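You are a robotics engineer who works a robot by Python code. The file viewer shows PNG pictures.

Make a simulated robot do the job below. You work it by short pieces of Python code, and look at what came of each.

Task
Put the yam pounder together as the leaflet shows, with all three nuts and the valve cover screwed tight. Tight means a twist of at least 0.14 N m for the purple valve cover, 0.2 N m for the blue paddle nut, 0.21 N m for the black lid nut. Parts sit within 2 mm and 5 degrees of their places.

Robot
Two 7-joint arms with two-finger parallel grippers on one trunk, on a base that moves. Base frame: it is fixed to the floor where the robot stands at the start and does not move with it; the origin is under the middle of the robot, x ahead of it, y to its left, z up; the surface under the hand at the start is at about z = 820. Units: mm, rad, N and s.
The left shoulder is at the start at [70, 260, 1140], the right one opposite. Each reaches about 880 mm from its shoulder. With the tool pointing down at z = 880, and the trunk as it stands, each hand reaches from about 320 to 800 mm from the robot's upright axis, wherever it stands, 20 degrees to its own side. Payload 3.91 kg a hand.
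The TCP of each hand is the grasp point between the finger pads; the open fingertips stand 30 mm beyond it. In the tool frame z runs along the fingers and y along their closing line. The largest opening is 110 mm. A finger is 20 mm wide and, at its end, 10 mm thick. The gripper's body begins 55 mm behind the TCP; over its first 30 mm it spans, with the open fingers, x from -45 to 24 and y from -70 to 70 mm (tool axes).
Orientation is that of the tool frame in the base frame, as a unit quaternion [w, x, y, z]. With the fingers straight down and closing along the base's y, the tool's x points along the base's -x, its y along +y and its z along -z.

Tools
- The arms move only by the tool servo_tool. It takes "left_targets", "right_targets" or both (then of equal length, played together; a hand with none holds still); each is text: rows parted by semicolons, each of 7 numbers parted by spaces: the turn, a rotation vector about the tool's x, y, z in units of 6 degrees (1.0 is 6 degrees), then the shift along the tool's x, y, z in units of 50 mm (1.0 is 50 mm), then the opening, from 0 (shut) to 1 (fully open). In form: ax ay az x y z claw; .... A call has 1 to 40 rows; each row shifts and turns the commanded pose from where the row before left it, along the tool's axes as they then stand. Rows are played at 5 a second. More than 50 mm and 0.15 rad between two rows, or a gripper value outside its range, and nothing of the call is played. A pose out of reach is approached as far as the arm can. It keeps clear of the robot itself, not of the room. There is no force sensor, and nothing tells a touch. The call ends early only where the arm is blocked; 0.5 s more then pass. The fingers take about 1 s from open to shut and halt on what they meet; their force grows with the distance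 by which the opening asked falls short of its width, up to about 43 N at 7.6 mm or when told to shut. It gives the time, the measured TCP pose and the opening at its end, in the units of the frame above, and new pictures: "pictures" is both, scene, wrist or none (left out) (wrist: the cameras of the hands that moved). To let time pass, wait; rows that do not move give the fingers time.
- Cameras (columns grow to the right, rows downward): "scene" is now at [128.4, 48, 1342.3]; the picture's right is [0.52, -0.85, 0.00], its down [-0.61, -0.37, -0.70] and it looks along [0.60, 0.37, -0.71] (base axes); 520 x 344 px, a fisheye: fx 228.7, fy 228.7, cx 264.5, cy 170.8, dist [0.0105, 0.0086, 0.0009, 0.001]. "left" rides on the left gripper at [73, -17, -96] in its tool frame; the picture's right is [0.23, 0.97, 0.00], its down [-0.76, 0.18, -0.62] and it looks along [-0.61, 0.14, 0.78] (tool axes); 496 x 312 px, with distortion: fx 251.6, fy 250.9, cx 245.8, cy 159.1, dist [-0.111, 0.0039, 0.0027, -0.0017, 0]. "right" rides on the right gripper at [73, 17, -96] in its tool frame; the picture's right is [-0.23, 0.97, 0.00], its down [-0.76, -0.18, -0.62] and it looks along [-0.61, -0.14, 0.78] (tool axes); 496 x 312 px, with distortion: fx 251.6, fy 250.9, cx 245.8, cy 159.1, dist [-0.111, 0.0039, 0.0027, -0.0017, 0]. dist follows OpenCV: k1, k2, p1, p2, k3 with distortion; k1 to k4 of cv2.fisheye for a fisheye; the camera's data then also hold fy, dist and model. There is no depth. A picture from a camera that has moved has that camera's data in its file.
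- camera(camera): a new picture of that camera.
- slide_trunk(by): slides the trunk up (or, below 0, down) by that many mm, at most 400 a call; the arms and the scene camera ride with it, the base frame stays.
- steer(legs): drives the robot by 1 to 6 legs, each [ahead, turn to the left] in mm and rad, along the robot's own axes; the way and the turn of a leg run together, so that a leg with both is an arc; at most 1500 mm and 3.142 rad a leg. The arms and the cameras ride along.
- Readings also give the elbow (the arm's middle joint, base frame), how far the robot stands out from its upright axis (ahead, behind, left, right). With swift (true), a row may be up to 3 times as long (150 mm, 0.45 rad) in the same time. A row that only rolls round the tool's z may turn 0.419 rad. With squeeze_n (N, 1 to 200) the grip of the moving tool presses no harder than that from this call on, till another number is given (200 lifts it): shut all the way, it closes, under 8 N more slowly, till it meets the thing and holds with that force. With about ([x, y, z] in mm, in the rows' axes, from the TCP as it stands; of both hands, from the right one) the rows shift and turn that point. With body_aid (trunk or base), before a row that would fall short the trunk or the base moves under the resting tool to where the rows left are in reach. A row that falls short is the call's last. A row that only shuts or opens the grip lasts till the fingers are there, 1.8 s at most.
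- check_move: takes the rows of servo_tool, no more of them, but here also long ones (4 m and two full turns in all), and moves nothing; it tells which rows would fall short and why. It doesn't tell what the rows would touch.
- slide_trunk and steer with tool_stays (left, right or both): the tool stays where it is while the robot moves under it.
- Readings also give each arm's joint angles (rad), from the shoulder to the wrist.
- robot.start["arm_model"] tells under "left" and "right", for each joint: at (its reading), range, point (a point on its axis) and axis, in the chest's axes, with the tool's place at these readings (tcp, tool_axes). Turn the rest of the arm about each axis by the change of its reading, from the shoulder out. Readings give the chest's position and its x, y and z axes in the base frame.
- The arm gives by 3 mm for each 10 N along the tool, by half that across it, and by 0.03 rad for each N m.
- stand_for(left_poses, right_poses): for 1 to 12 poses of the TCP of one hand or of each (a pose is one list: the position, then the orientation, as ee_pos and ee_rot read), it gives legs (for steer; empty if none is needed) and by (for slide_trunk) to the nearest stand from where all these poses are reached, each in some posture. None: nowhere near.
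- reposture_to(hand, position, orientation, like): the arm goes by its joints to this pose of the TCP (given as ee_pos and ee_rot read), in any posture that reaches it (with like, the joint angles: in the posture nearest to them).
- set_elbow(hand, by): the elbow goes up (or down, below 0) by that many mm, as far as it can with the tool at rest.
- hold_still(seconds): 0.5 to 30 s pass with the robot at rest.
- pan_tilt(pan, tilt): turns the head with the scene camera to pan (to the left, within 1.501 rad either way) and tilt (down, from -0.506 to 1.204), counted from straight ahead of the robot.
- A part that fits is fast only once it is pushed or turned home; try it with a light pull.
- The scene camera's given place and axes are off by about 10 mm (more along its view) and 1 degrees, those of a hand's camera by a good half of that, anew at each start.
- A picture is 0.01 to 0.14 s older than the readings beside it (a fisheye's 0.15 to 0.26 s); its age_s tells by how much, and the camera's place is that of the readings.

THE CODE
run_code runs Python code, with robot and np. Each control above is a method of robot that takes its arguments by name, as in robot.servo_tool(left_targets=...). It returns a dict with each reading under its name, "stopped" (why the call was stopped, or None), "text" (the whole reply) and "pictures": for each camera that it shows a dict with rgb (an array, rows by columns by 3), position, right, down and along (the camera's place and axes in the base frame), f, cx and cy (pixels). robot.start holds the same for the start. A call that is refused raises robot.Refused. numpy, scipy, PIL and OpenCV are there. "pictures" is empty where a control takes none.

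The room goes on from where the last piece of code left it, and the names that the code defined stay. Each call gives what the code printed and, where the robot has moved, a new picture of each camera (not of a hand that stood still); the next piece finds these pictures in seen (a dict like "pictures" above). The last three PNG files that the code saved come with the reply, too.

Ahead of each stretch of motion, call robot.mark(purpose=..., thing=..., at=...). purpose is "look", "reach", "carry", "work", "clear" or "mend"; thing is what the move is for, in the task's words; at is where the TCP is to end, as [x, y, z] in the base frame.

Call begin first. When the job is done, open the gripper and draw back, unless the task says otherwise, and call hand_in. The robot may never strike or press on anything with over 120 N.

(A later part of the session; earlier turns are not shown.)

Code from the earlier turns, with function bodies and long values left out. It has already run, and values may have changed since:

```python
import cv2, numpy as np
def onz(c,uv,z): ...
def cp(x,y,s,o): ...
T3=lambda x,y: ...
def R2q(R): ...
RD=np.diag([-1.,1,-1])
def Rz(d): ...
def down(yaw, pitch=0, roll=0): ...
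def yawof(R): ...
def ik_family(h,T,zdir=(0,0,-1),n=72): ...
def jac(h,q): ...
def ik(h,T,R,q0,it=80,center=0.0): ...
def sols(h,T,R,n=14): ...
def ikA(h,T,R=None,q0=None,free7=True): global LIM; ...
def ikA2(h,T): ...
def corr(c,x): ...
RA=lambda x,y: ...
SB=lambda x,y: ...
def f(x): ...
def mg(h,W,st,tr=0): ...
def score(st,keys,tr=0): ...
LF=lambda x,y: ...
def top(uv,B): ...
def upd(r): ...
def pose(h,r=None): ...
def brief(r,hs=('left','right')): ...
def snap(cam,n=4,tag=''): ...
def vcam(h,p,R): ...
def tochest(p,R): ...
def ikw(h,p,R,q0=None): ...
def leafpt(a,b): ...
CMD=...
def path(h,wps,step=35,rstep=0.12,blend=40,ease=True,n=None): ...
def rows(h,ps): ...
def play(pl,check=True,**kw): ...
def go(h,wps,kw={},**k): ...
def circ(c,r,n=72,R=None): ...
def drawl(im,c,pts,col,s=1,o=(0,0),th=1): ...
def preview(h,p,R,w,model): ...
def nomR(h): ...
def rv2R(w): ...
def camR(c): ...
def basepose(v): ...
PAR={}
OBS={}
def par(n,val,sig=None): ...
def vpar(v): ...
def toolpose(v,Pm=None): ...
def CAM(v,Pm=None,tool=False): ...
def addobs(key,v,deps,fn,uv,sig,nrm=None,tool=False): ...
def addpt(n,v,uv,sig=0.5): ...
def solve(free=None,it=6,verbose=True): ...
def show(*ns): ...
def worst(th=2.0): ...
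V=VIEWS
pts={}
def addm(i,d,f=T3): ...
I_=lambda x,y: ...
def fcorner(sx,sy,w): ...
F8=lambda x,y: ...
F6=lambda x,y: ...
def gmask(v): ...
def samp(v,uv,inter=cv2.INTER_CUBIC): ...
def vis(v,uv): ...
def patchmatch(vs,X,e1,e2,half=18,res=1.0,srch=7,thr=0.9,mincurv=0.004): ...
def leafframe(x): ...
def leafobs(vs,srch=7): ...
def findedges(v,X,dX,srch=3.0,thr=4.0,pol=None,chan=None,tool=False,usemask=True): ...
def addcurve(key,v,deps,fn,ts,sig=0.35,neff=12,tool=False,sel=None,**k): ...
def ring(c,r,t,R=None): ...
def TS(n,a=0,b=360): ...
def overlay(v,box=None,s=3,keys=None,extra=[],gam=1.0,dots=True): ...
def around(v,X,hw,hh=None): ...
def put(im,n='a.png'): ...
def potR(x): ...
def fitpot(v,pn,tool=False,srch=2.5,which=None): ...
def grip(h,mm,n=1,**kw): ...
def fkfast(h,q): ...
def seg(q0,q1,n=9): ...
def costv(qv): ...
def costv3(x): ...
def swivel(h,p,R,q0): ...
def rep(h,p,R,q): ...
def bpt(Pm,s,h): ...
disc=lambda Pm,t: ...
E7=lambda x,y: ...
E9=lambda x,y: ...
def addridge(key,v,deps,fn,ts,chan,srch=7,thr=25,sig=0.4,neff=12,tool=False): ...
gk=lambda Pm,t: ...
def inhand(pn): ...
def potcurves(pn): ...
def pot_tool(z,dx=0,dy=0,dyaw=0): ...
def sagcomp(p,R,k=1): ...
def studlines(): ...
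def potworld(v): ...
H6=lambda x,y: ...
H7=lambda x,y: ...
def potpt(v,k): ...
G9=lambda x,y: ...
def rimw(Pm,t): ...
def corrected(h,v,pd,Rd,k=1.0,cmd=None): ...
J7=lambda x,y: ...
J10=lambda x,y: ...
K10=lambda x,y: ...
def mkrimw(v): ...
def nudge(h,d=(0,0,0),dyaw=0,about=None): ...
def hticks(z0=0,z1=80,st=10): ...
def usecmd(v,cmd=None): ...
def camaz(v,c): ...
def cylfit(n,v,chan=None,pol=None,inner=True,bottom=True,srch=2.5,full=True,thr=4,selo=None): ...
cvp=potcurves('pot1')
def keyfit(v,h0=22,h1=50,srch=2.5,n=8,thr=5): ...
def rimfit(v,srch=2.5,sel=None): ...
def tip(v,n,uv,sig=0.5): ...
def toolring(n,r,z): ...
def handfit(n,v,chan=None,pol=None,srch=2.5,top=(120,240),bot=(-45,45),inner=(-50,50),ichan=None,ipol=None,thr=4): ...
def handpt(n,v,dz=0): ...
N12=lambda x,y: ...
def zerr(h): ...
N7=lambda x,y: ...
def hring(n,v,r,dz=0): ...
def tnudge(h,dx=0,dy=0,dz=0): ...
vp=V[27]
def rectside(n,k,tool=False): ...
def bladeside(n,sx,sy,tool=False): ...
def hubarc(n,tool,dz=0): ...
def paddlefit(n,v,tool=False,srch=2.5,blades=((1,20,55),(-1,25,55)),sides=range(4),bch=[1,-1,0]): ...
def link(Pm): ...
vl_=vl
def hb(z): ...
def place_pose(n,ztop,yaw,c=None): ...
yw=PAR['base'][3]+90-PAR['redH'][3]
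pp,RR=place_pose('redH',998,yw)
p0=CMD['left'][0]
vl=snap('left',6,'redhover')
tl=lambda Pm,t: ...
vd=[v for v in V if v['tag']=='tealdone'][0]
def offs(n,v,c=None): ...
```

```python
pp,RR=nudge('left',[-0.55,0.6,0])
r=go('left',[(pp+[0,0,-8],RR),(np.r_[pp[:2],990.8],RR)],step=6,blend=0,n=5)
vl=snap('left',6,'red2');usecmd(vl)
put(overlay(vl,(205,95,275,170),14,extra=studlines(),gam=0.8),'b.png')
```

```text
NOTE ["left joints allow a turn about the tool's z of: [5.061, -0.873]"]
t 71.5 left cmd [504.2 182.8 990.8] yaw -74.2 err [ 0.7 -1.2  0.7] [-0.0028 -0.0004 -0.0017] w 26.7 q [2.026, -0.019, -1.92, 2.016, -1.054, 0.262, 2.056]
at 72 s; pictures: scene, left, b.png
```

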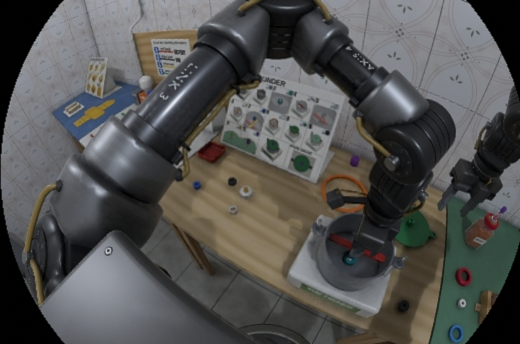

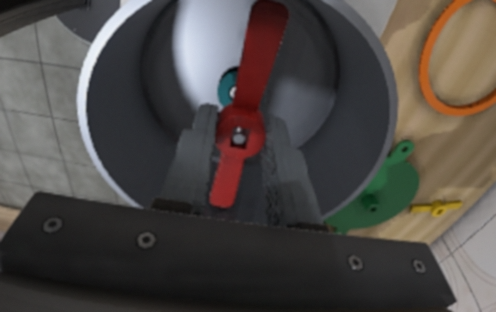

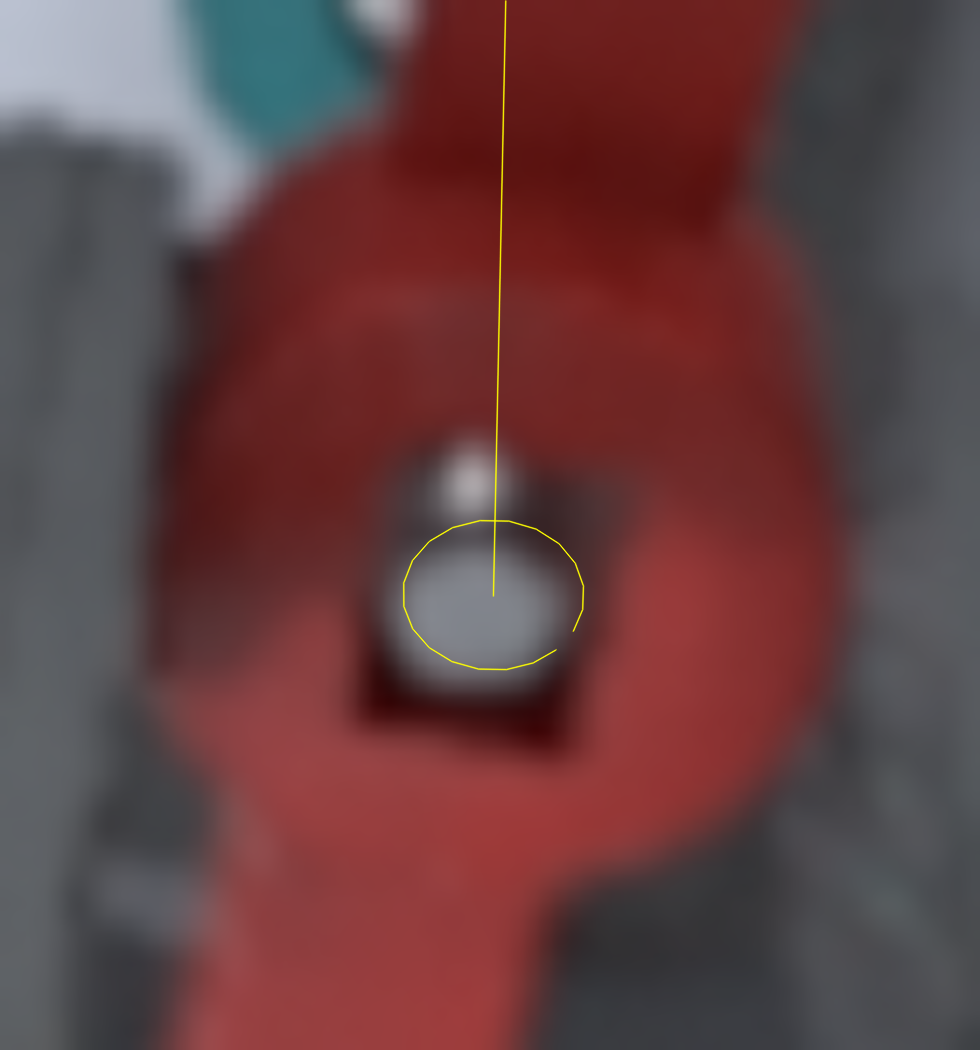

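```python
tip(vl,'shT',cp(478,613,14,(205,95)),0.25)
for it in range(2):
    print(rimfit(vl),addridge('gask',vl,['gask0'],gk,TS(48),[1,-1.3,0.3],thr=12,srch=9));solve()
show('base','based','redH');d=offs('redH',vl)
pp,RR=nudge('left',[-d[0],-d[1],0])
r=go('left',[(pp,RR),(np.r_[pp[:2],984],RR)],step=2,blend=0,n=5,ease=False)
vl=snap('left',4,'red3');print(basepose(vl)[0]-CMD['left'][0])
put(overlay(vl,(205,95,275,170),14,extra=studlines(),gam=0.8),'b.png')
```

```text
48 23
cost 889.3 n 3196 params 477
49 23
cost 888.9 n 3197 params 477
base [505.21, 181.39, 899.81, 15.51] +- [0.17, 0.17, 0.44, 0.08]
based [71.4, 97.76, 3.3, 105.97, 73.12, 7.0, 4.0] +- [0.08, 0.15, 2.0, 0.29, 0.27, 2.0, 2.0]
redH [0.82, 0.16, -17.24, 179.72, 6.44, 4.48, 13.33] +- [0.48, 0.17, 0.77, 0.1, 0.07, 0.05, 0.12]
offset world [ 0.2   0.53 73.56] tool [ 0.45  0.34 -0.  ] dyaw -0.1 hand-cmd [ 0.81 -0.11 -0.19] tilt [ 0.0017 -0.0016]
NOTE ["left joints allow a turn about the tool's z of: [5.061, -0.873]"]
t 72.8 left cmd [504.  182.3 984. ] yaw -74.2 err [0.9 0.6 1. ] [-0.0036 -0.0048 -0.0017] w 26.7 q [2.012, -0.023, -1.925, 2.021, -1.054, 0.243, 2.061]
[0.3448151 0.2700047 0.7497215]
at 73 s; pictures: scene, left, b.png
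```

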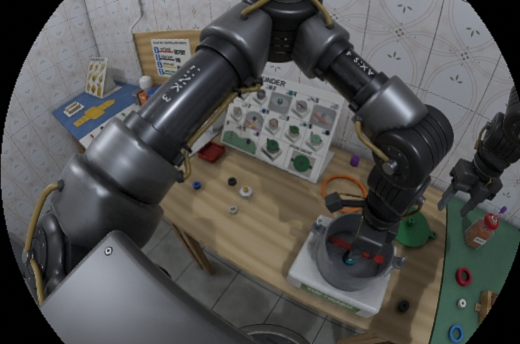

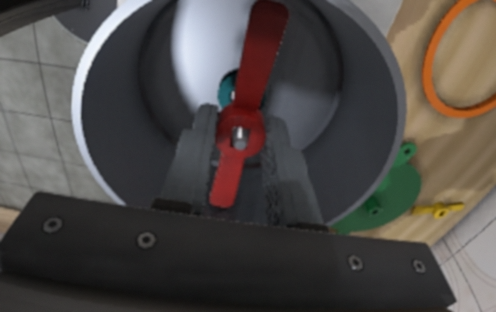

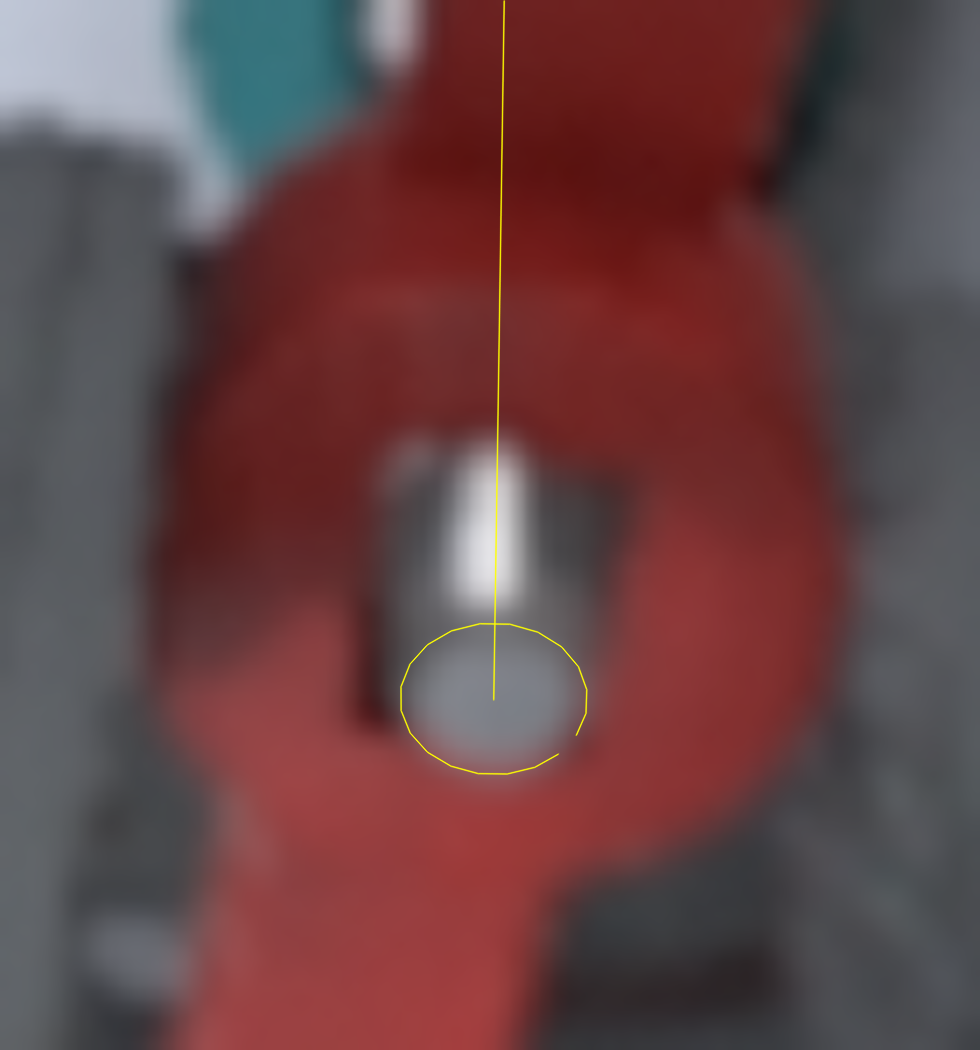

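```python
p0,RR=CMD['left']
r=go('left',[(np.r_[p0[:2],977],RR)],n=3)
if zerr('left')<2.2:
    r=go('left',[(np.r_[p0[:2],952],RR),(np.r_[p0[:2],943],RR)],step=6,blend=0)
vl=snap('left',4,'red4');print(basepose(vl)[0]-CMD['left'][0])
for it in range(2): print(rimfit(vl,srch=3));solve(free=[vpar(vl)])
print(toolpose(vl)[0])
put(overlay(vl,(170,0,320,220),5,gam=0.8),'b.png')
```

```text
NOTE ["left joints allow a turn about the tool's z of: [5.061, -0.873]"]
t 73.8 left cmd [504.  182.3 977. ] yaw -74.2 err [0.1 0.6 0. ] [-0.0068 -0.0024 -0.0017] w 26.7 q [1.997, -0.026, -1.936, 2.018, -1.051, 0.227, 2.056]
NOTE ["left joints allow a turn about the tool's z of: [5.061, -0.873]"]
t 75.6 left cmd [504.  182.3 943. ] yaw -74.2 err [0.6 0.1 6.1] [-0.004  -0.002  -0.0017] w 26.7 q [1.932, -0.042, -1.972, 1.998, -1.045, 0.162, 2.042]
[ 0.45584021 -0.51491686  5.5521686 ]
32
cost 4.7 n 32 params 6
33
cost 5.7 n 33 params 6
[504.24509338 182.13336771 948.226472  ]
at 76 s; pictures: scene, left, b.png
```

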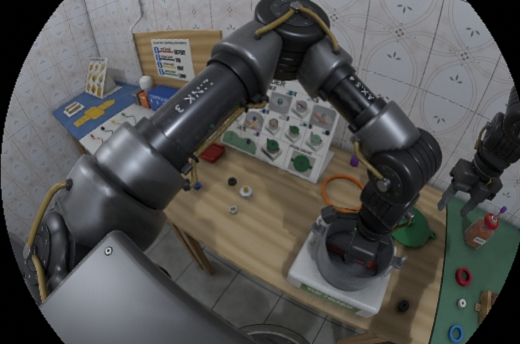

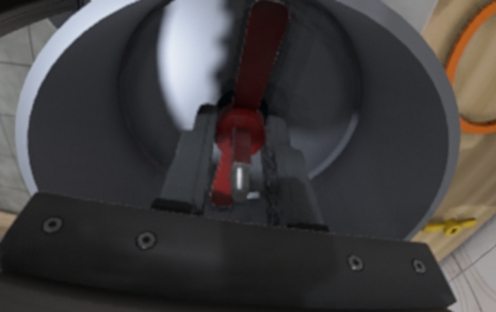

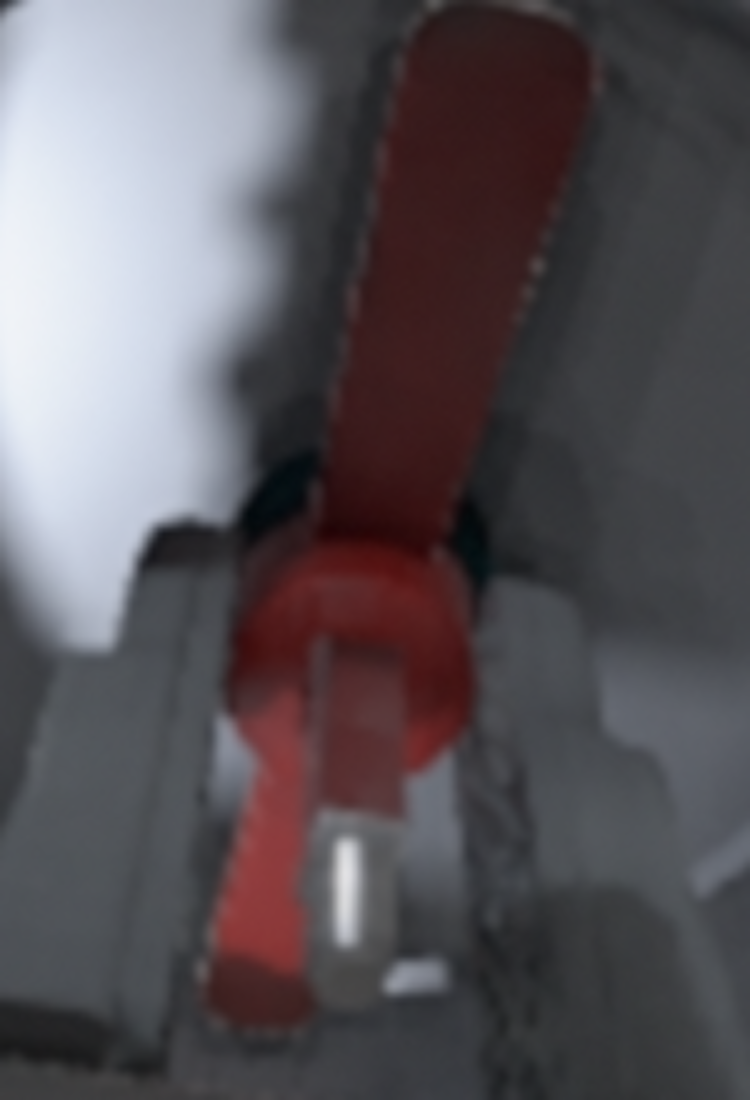

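```python
robot.mark(purpose='clear',thing='red paddle',at=[p0[0],p0[1],1060])
r=play({'left':[(np.r_[p0[:2],945.5],RR,0),(np.r_[p0[:2],948],RR,0),(np.r_[p0[:2],948],RR,42/110),(np.r_[p0[:2],948],RR,42/110)]})
v2=snap('left',6,'red5')
for it in range(2): print(rimfit(v2,srch=3));solve(free=[vpar(v2)])
print(toolpose(v2)[0])
ex=[ring(bpt(PAR,0,13.6),17.2,TS(40)),ring(bpt(PAR,0,3.8),17.2,TS(40)),ring(bpt(PAR,0,30),13.6,TS(40))]
put(np.hstack([overlay(v,(195,70,290,215),8,gam=0.65,extra=ex) for v in (vl,v2)]),'b.png')
```

```text
NOTE ["left joints allow a turn about the tool's z of: [5.061, -0.873]"]
t 76.7 left cmd [504.  182.3 948. ] yaw -74.2 err [0.  0.7 1. ] [-0.0056 -0.0008 -0.0045] w 41.7 q [1.934, -0.042, -1.969, 2.004, -1.047, 0.162, 2.046]
34
cost 3.1 n 34 params 6
34
cost 3.0 n 34 params 6
[503.51248411 182.89431246 947.86692131]
at 77 s; pictures: scene, left, b.png
```

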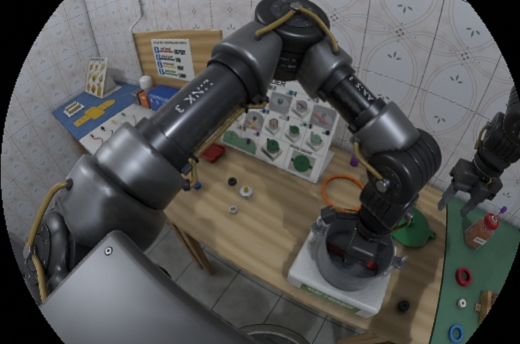

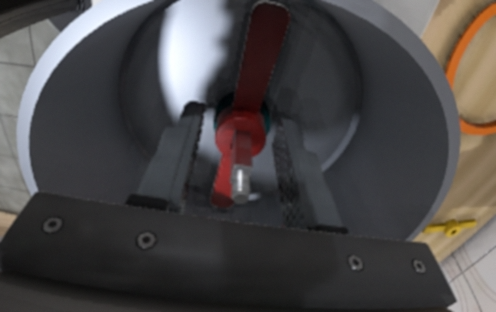

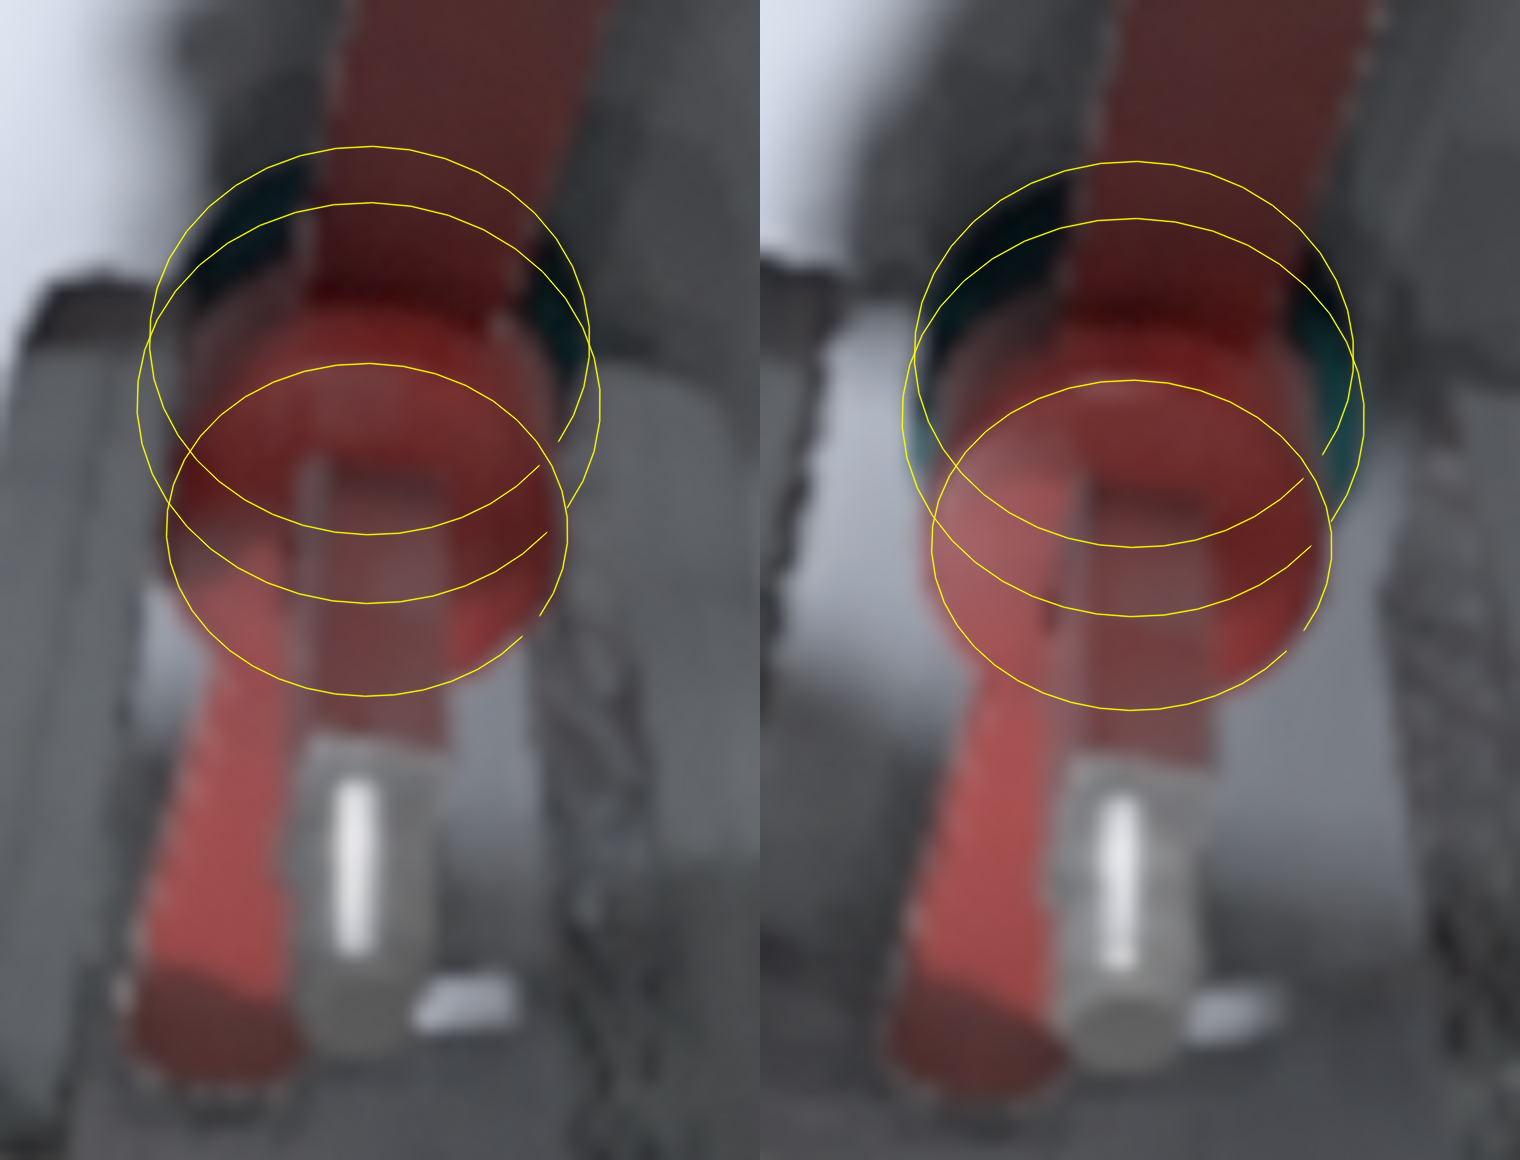

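```python
robot.mark(purpose='reach',thing='grey spacer',at=[432.7,527.9,853])
r=go('left',[(np.r_[p0[:2],1075],None,44),([450,440,1060],down(-88),50),([432.7,527.9,912],down(-100),54)],step=42,blend=45)
vl=snap('left',6,'spacerpre');usecmd(vl);vs=snap('scene',6,'reddone')
put(overlay(vl,None,3),'a.png');put(overlay(vs,(300,205,420,305),9),'b.png')
```

```text
NOTE ["left joints allow a turn about the tool's z of: [3.665, -2.094]"]
t 80.7 left cmd [432.7 527.9 912. ] yaw -100.0 err [ 1.2  0.9 -0.6] [0.0002 0.0028 0.0004] w 53.7 q [1.918, 0.935, -2.178, 2.199, -1.194, -0.017, 0.785]
at 81 s; pictures: scene, left, a.png, b.png
```

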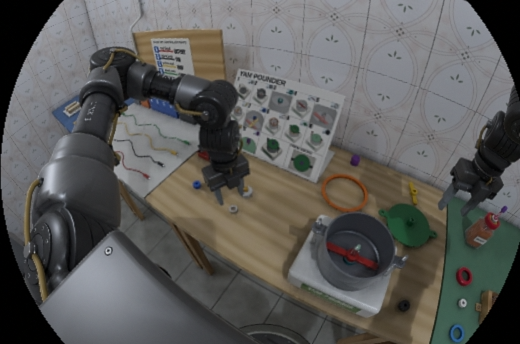

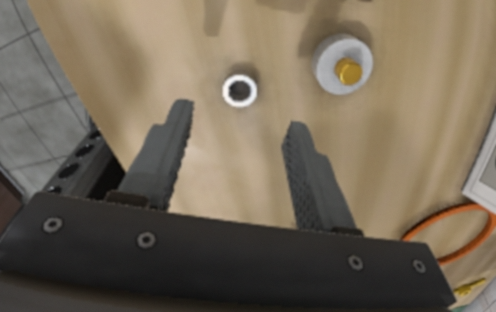

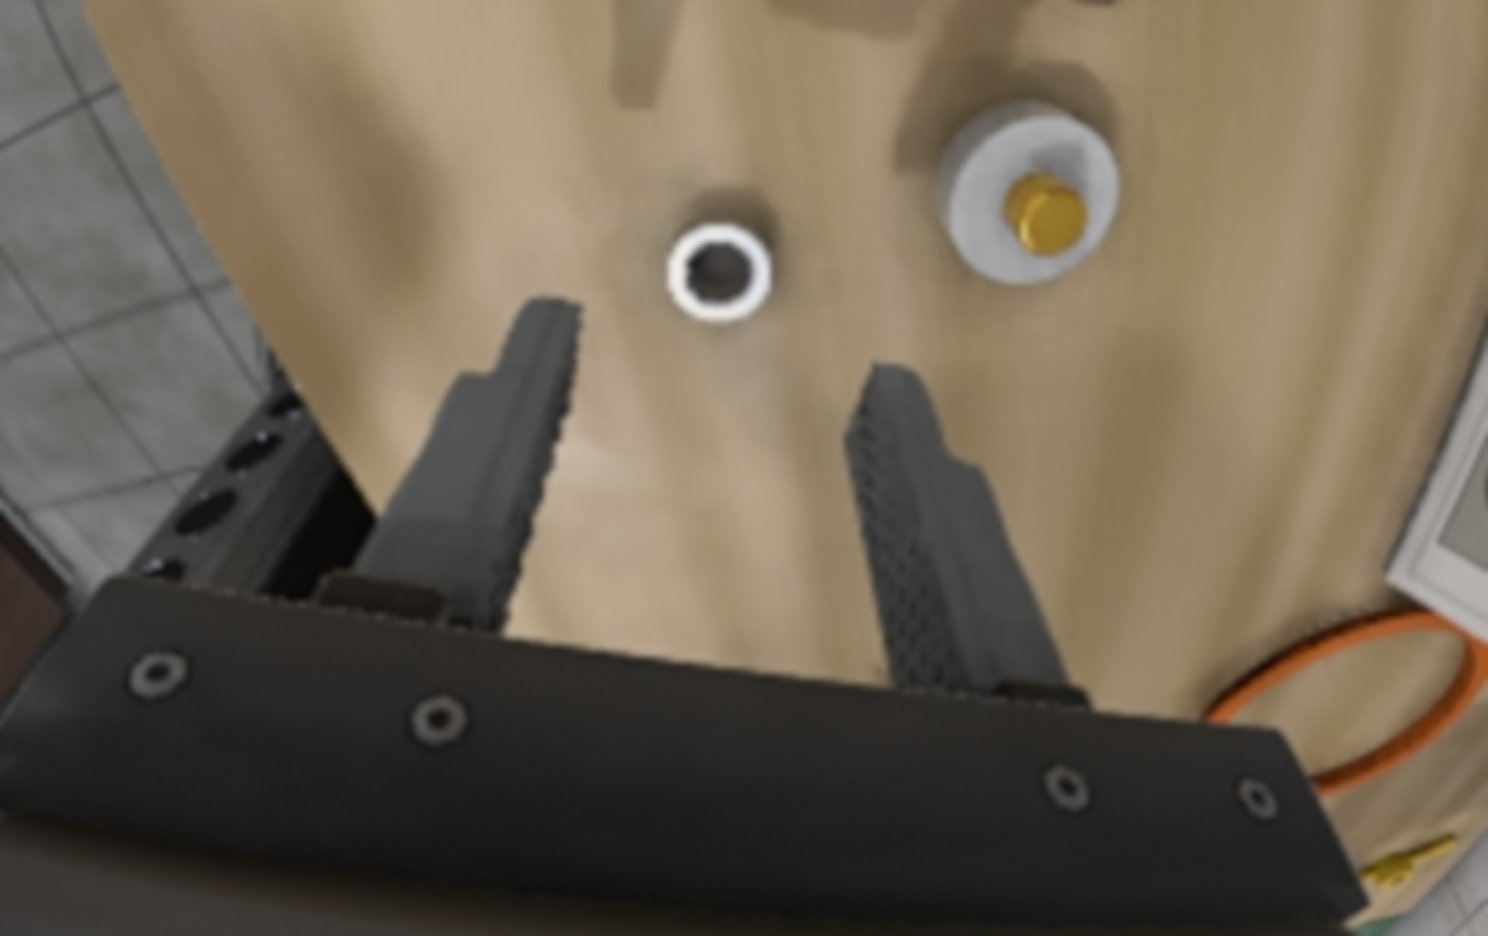

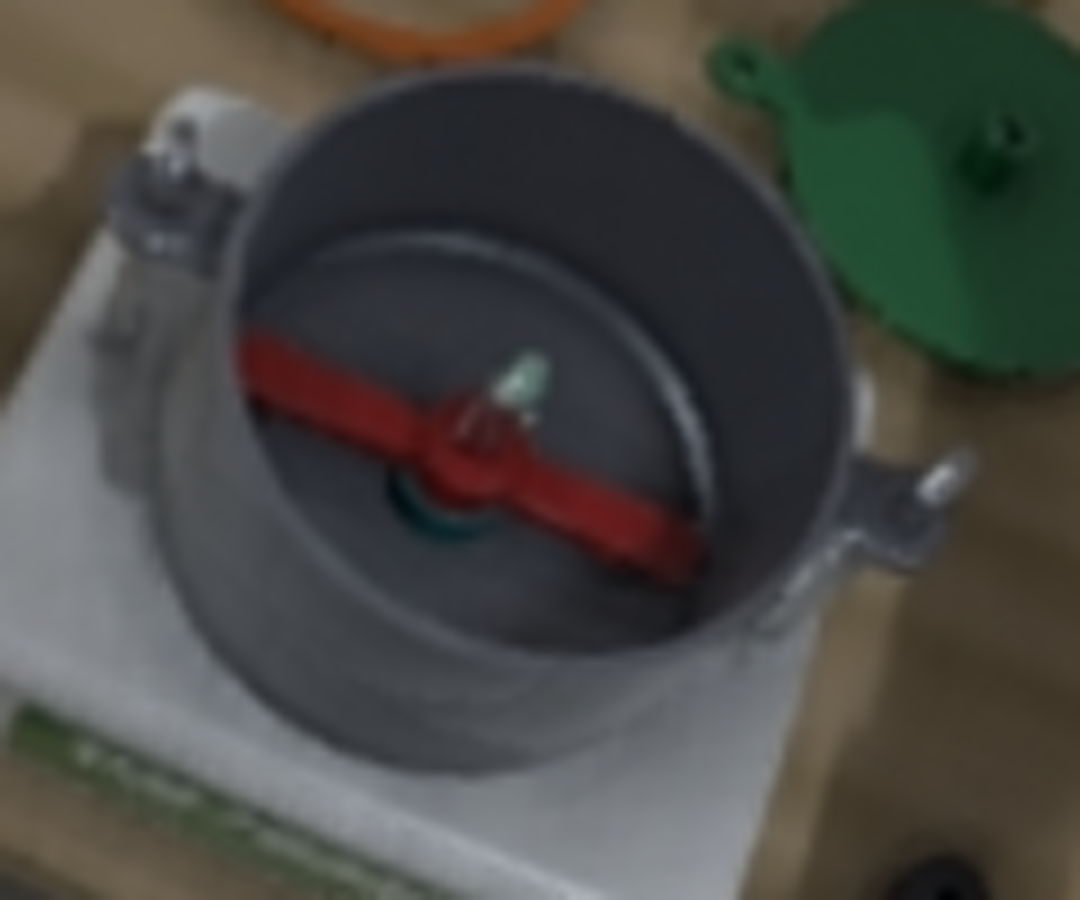

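```python
LUM=[.3,.6,.1]
def wring(n,k,tool=False,dz=None):
    def f(Pm,t):
        X=ring(Pm[n][:3],Pm[n][k],t)
        if dz is not None: X=X+[0,0,dz(Pm)]
        return X@RD.T if tool else X
    return f
def mklink(nH,nP,v):
    def link(Pm):
        p,R=toolpose(v,Pm);d=R.T@(p+R@RD@Pm[nH][:3]-Pm[nP][:3]);return np.array([d[0]/0.3,d[2]/0.2,(Pm[nH][3]-Pm[nP][3])/0.1])
    OBS[(nH+'link',v['id'])]=([nH,nP,vpar(v)],link,1)
for k in [k for k in OBS if k[0]=='spacer']: del OBS[k]
par('spP',[*onz(CAM(vl),T3(720,273),832),13,8],[4,4,3,2,2])
for i,u in pts['spacer']: addobs('spc',V[i],['spP'],lambda Pm:Pm['spP'][:3],u,0.6)
addpt('valve',vl,T3(1054,222),0.6)
for it in range(2):
    print(addcurve('spo',vl,['spP'],wring('spP',3),TS(28),chan=LUM,pol=1,thr=8),addcurve('spi',vl,['spP'],wring('spP',4),TS(20),chan=LUM,pol=-1,thr=8),addridge('gask',vl,['gask0'],gk,TS(48),[1,-1.3,0.3],thr=12,srch=8));solve()
show('spP','valve');worst(1.8)
vp=vl
g=np.r_[PAR['spP'][:2],852.5]
robot.mark(purpose='reach',thing='grey spacer',at=g.tolist())
r=go('left',[(g+[0,0,25],None,44),(g,None,40)],step=20,blend=0)
r=grip('left',0,squeeze_n=25)
vl=snap('left',6,'spgrip');usecmd(vl)
put(np.hstack([overlay(vp,(205,55,275,130),9),overlay(vl,(205,95,275,170),9,extra=[wring('spP',3)(PAR,TS(40)),wring('spP',4)(PAR,TS(40))])]),'a.png')
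```

```text
28 20 22
cost 932.6 n 3336 params 497
28 20 20
cost 931.5 n 3334 params 497
spP [432.09, 527.71, 830.1, 12.83, 8.32] +- [0.39, 0.49, 1.07, 0.11, 0.09]
valve [505.93, 551.31, 844.01] +- [0.52, 0.39, 0.81]
  bad ('stLF', 15) [-1.8  0.1]
NOTE ["left joints allow a turn about the tool's z of: [3.665, -2.269]"]
t 82.0 left cmd [432.1 527.7 852.5] yaw -100.0 err [ 0.1  0.6 -1.6] [0.0007 0.0085 0.0004] w 40.0 q [1.754, 0.916, -2.194, 2.124, -1.107, -0.14, 0.724]
NOTE ["left joints allow a turn about the tool's z of: [3.665, -2.269]"]
t 83.2 left cmd [432.1 527.7 852.5] yaw -100.0 err [-0.7  0.1 -1.1] [-0.0002 -0.0028  0.0004] w 23.8 q [1.752, 0.923, -2.192, 2.131, -1.101, -0.154, 0.721]
at 83 s; pictures: scene, left, a.png
```

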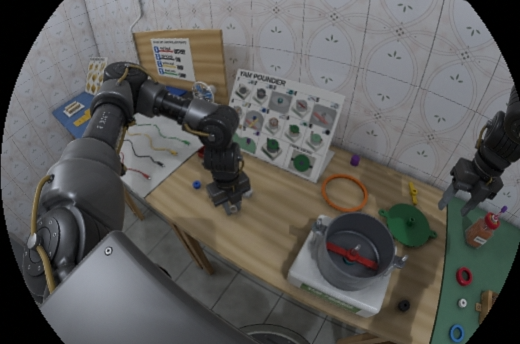

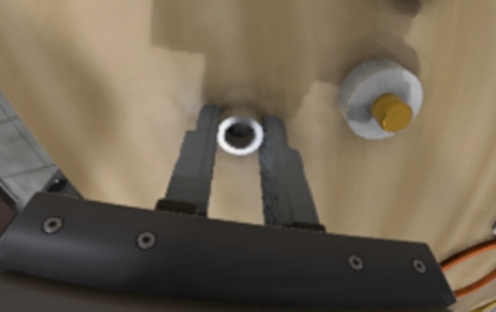

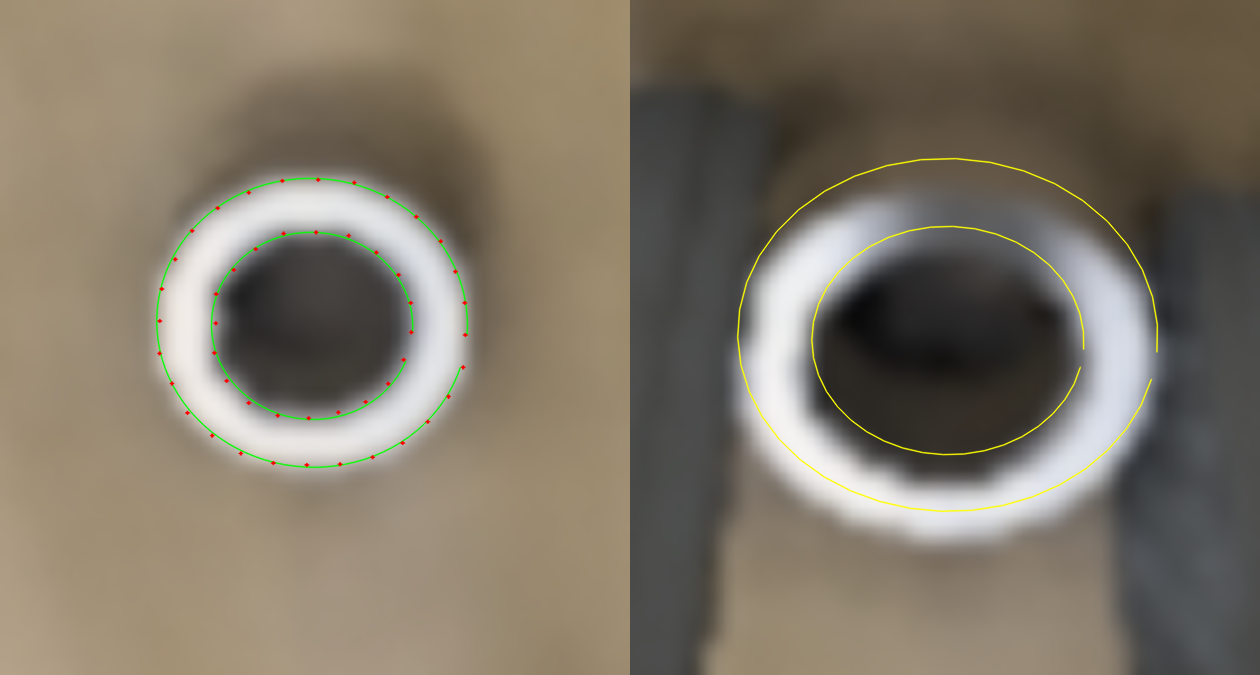

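```python
for k in [k for k in OBS if k[0] in('spc','redc')]: del OBS[k]
X=onz(CAM(vl,tool=True),cp(944-630,368,9,(205,95)),18.5)@RD.T
par('spH',[*X,12.8,8.3],[4,4,4,2,2]);mklink('spH','spP',vl)
addpt('valve',vl,I_(396.5,117.5),0.7)
for it in range(2):
    print(addcurve('spHo',vl,['spH'],wring('spH',3,True),TS(28),chan=LUM,pol=1,thr=10,tool=True,usemask=False,srch=2),addcurve('spHi',vl,['spH'],wring('spH',4,True),TS(20),chan=LUM,pol=-1,thr=8,tool=True,usemask=False,srch=2),addridge('gask',vl,['gask0'],gk,TS(48),[1,-1.3,0.3],thr=12,srch=6));solve()
show('spP','spH','redH','redP','x_left',vpar(vl));worst(1.8)
yw=-120
pp,RR=place_pose('spH',997,yw);pp+=[-0.5,0.2,0];print(pp)
robot.mark(purpose='carry',thing='grey spacer',at=[pp[0],pp[1],962])
p0=CMD['left'][0]
r=go('left',[(p0+[0,0,60],None),([460,420,1062],down(-108)),(np.r_[pp[:2],1066],RR),(pp,RR)],step=42,blend=45)
vl=snap('left',6,'sphover');usecmd(vl)
put(overlay(vl,None,3,extra=studlines()+[cvp['rimin'](PAR,TS(60)),ring(bpt(PAR,0,30),13.6,TS(40))]),'a.png')
```

```text
25 20 13
cost 971.1 n 3381 params 508
25 20 13
cost 972.1 n 3381 params 508
spP [432.14, 528.55, 832.68, 12.6, 8.19] +- [0.4, 0.85, 1.58, 0.15, 0.11]
spH [0.11, -0.06, -18.46, 12.53, 8.43] +- [0.98, 0.24, 1.5, 0.16, 0.13]
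redH [0.39, -0.04, -16.91, 179.74, 6.41, 4.46, 13.28] +- [0.72, 0.2, 1.06, 0.09, 0.08, 0.06, 0.15]
redP [345.1, 599.54, 835.16, 89.79, 6.37, 4.21, 13.8] +- [0.42, 0.65, 1.12, 0.18, 0.09, 0.09, 1.0]
x_left [2.6246, -0.9794, 0.5831, -0.0058, 0.0041, 0.0093] +- [0.1844, 0.3193, 0.3708, 0.0008, 0.0007, 0.0007]
v49 [-0.637, 0.7611, -0.4802, -0.0021, -0.002, 0.0006] +- [0.4, 0.36, 0.36, 0.0, 0.0, 0.0]
  bad ('stLF', 15) [-1.9  0. ]
[ 504.77956569  181.61698334 1015.45690973]
NOTE ["left joints allow a turn about the tool's z of: [4.363, -1.745]"]
t 86.7 left cmd [ 504.8  181.6 1015.5] yaw -120.0 err [ 0.2 -0.6 -0.1] [ 0.0027 -0.0007  0.    ] w 24.1 q [2.058, -0.003, -1.855, 2.014, -1.107, 0.319, 1.257]
at 87 s; pictures: scene, left, a.png
```

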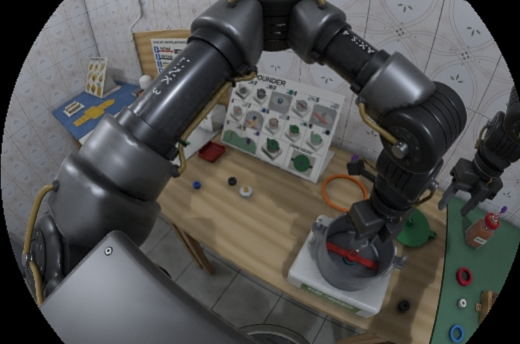

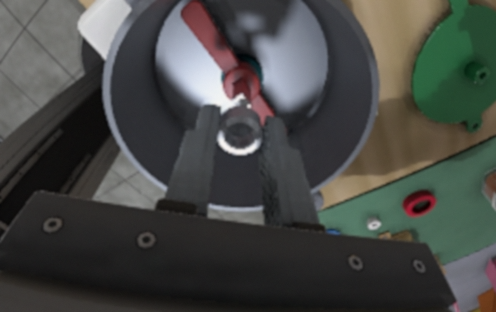

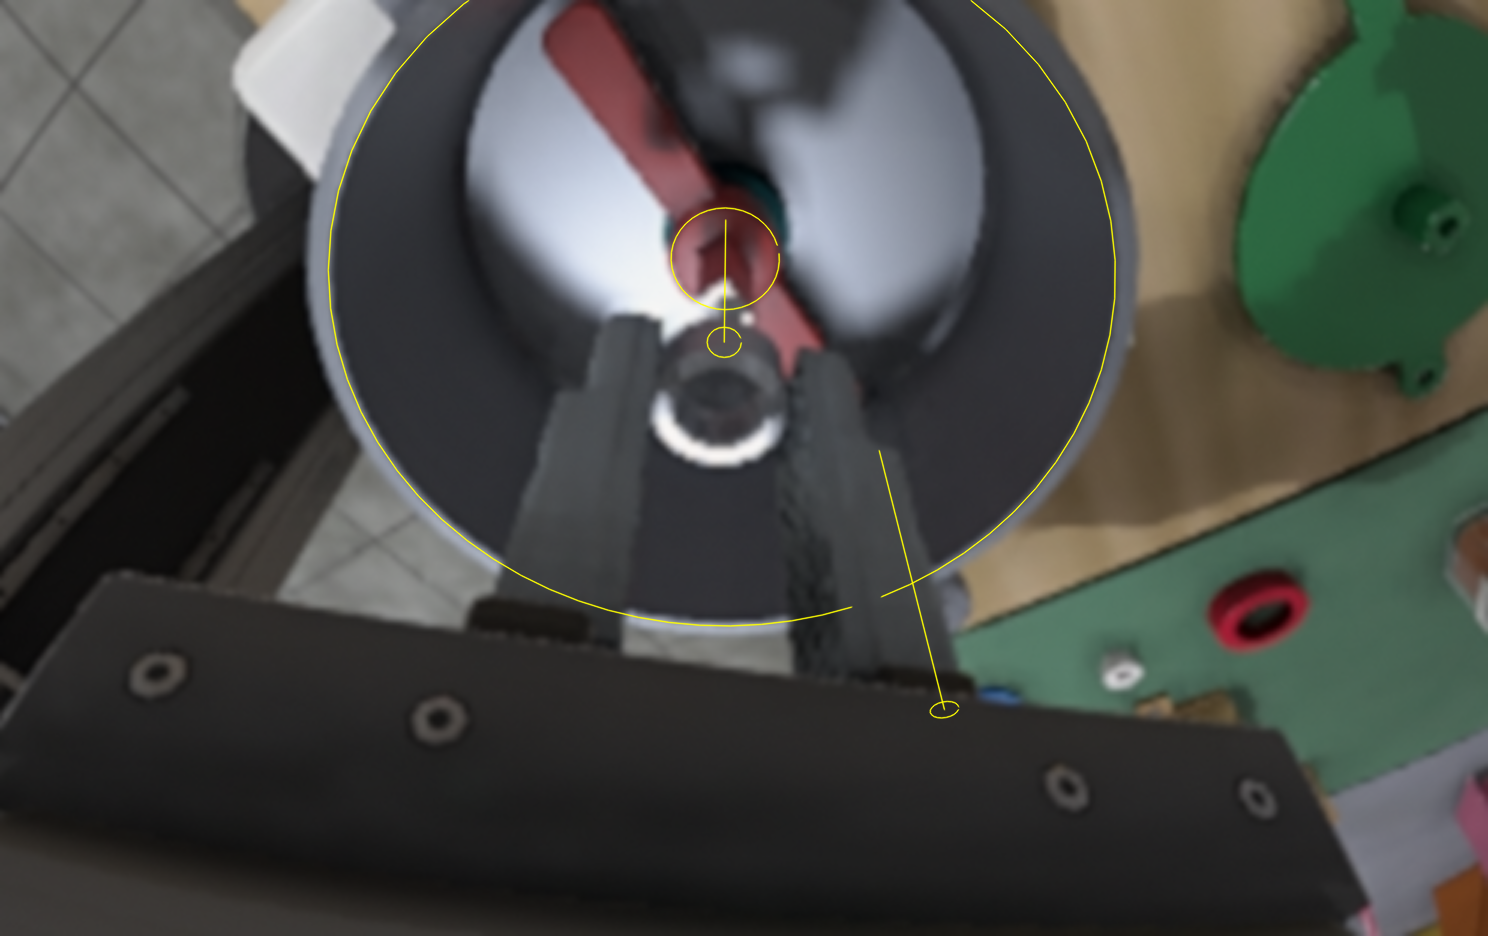

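```python
for v in V:
    if v['tag'] in('spacerpre','spgrip'): OBS.pop(('gask',v['id']),None);OBS.pop(('valve',v['id']),None)
addpt('lidtop',vl,T3(1446,226),0.5);addpt('lidear',vl,T3(1425,379),0.6)
for it in range(2): print(rimfit(vl));solve()
show('x_left','spH','spP','base');worst(1.8)
PAR['spH']=PAR['spH'];
def offs(n,v,c=None):
    p,R=toolpose(v);X=p+R@RD@PAR[n][:3];d=X-(bpt(PAR,0,0) if c is None else np.array(c))
    print('offset world',np.round(d,2),'tool',np.round(R.T@[d[0],d[1],0],2),'yaw',round(yawof(R),2),'hand-cmd',np.round(p-v.get('cmd',CMD[v['cam']])[0],2),'tilt',np.round(R[:2,2],4));return d
d=offs('spH',vl)
pp,RR=nudge('left',[-d[0],-d[1],0])
r=go('left',[(pp+[0,0,-8],RR),(np.r_[pp[:2],992],RR)],step=6,blend=0,n=5)
vl=snap('left',6,'sp2');usecmd(vl)
put(overlay(vl,(205,95,275,170),14,extra=studlines(),gam=0.8),'b.png')
```

```text
48
cost 919.3 n 3396 params 514
48
cost 919.8 n 3396 params 514
x_left [2.7872, -0.6541, 0.5806, -0.0046, 0.0038, 0.0091] +- [0.1849, 0.3215, 0.3737, 0.0008, 0.0007, 0.0007]
spH [0.39, 0.11, -18.65, 12.55, 8.45] +- [1.11, 0.26, 1.69, 0.19, 0.14]
spP [432.14, 527.9, 832.9, 12.6, 8.18] +- [0.53, 1.03, 1.81, 0.17, 0.12]
base [505.27, 181.37, 899.74, 15.51] +- [0.16, 0.16, 0.44, 0.08]
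  bad ('stLF', 15) [-1.8  0.1]
offset world [-1.23 -0.75 97.54] tool [-1.26 -0.69 -0.  ] yaw -120.03 hand-cmd [-0.65 -0.63  0.48] tilt [0.0011 0.0014]
NOTE ["left joints allow a turn about the tool's z of: [4.363, -1.745]"]
t 88.1 left cmd [506.  182.4 992. ] yaw -120.0 err [ 1.   0.1 -1.1] [ 0.0027 -0.0007  0.    ] w 24.1 q [2.018, -0.017, -1.901, 2.009, -1.082, 0.267, 1.253]
at 88 s; pictures: scene, left, b.png
```

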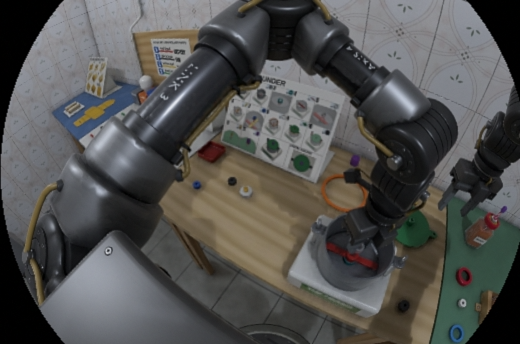

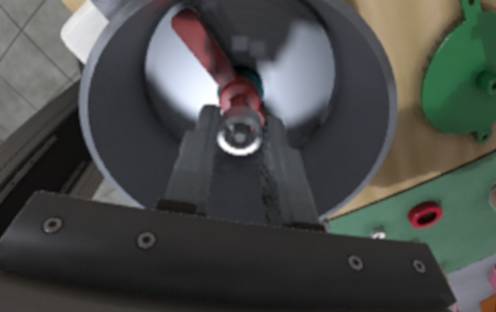

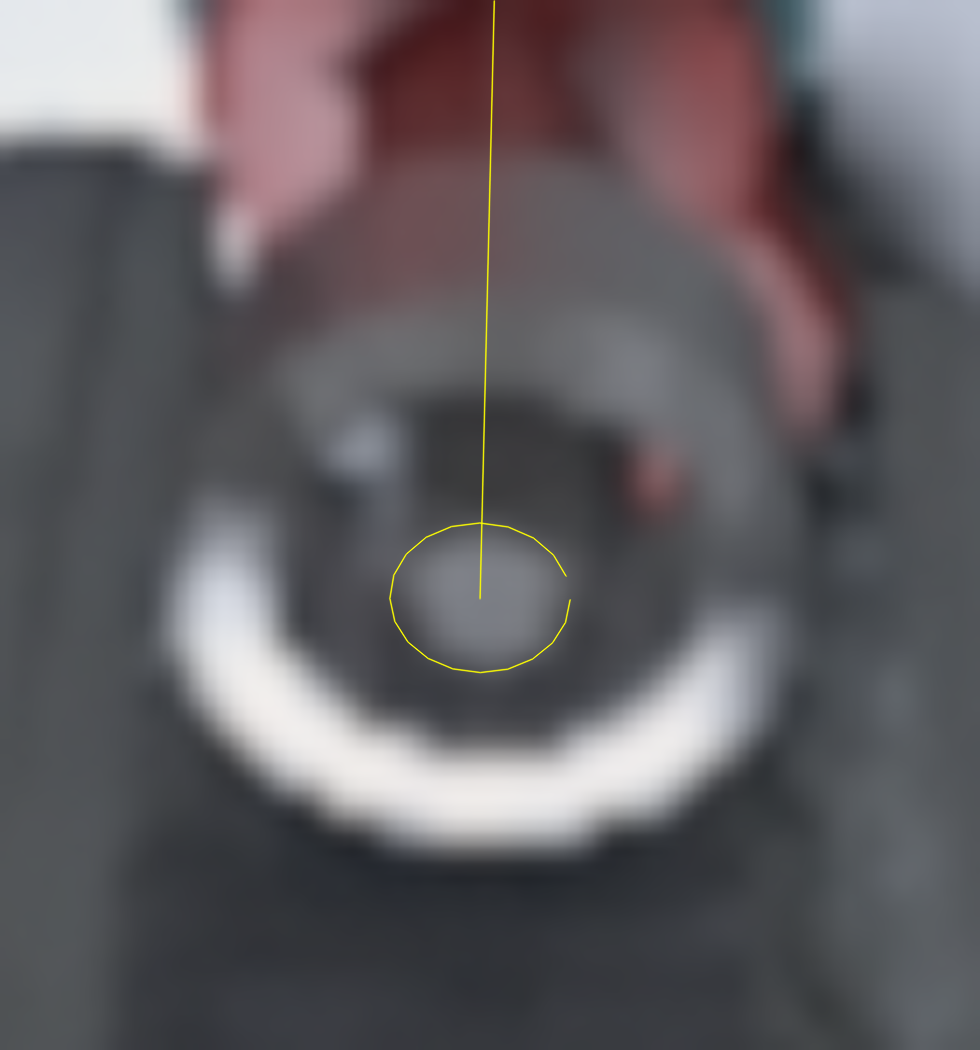

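```python
pp,RR=tnudge('left',-0.85,0.05)
r=go('left',[(pp+[0,0,-1],RR),(np.r_[pp[:2],983],RR)],step=3,blend=0,n=4,ease=False)
if zerr('left')<2.2:
    r=go('left',[(np.r_[pp[:2],966],RR),(np.r_[pp[:2],959.5],RR)],step=6,blend=0)
vl=snap('left',4,'sp3');print(basepose(vl)[0]-CMD['left'][0])
for it in range(2): print(rimfit(vl,srch=3));solve(free=[vpar(vl)])
print(toolpose(vl)[0])
put(overlay(vl,(195,70,290,215),8,gam=0.7,extra=[ring(bpt(PAR,0,30),13.6,TS(40)),ring(bpt(PAR,0,42),12.5,TS(40))]),'b.png')
```

```text
NOTE ["left joints allow a turn about the tool's z of: [4.363, -1.745]"]
t 89.3 left cmd [505.6 181.6 983. ] yaw -120.0 err [ 0.7 -0.2  0. ] [ 0.0027 -0.0007  0.    ] w 24.1 q [2.0, -0.024, -1.911, 2.007, -1.08, 0.246, 1.253]
NOTE ["left joints allow a turn about the tool's z of: [4.363, -1.745]"]
t 90.8 left cmd [505.6 181.6 959.5] yaw -120.0 err [-0.   1.1  3.5] [-0.0005 -0.0072  0.    ] w 24.1 q [1.957, -0.033, -1.936, 2.002, -1.073, 0.194, 1.248]
[-0.05851737  0.41133376  3.79677101]
38
cost 5.6 n 38 params 6
36
cost 5.4 n 36 params 6
[505.76736075 182.05725667 962.74856578]
at 91 s; pictures: scene, left, b.png
```

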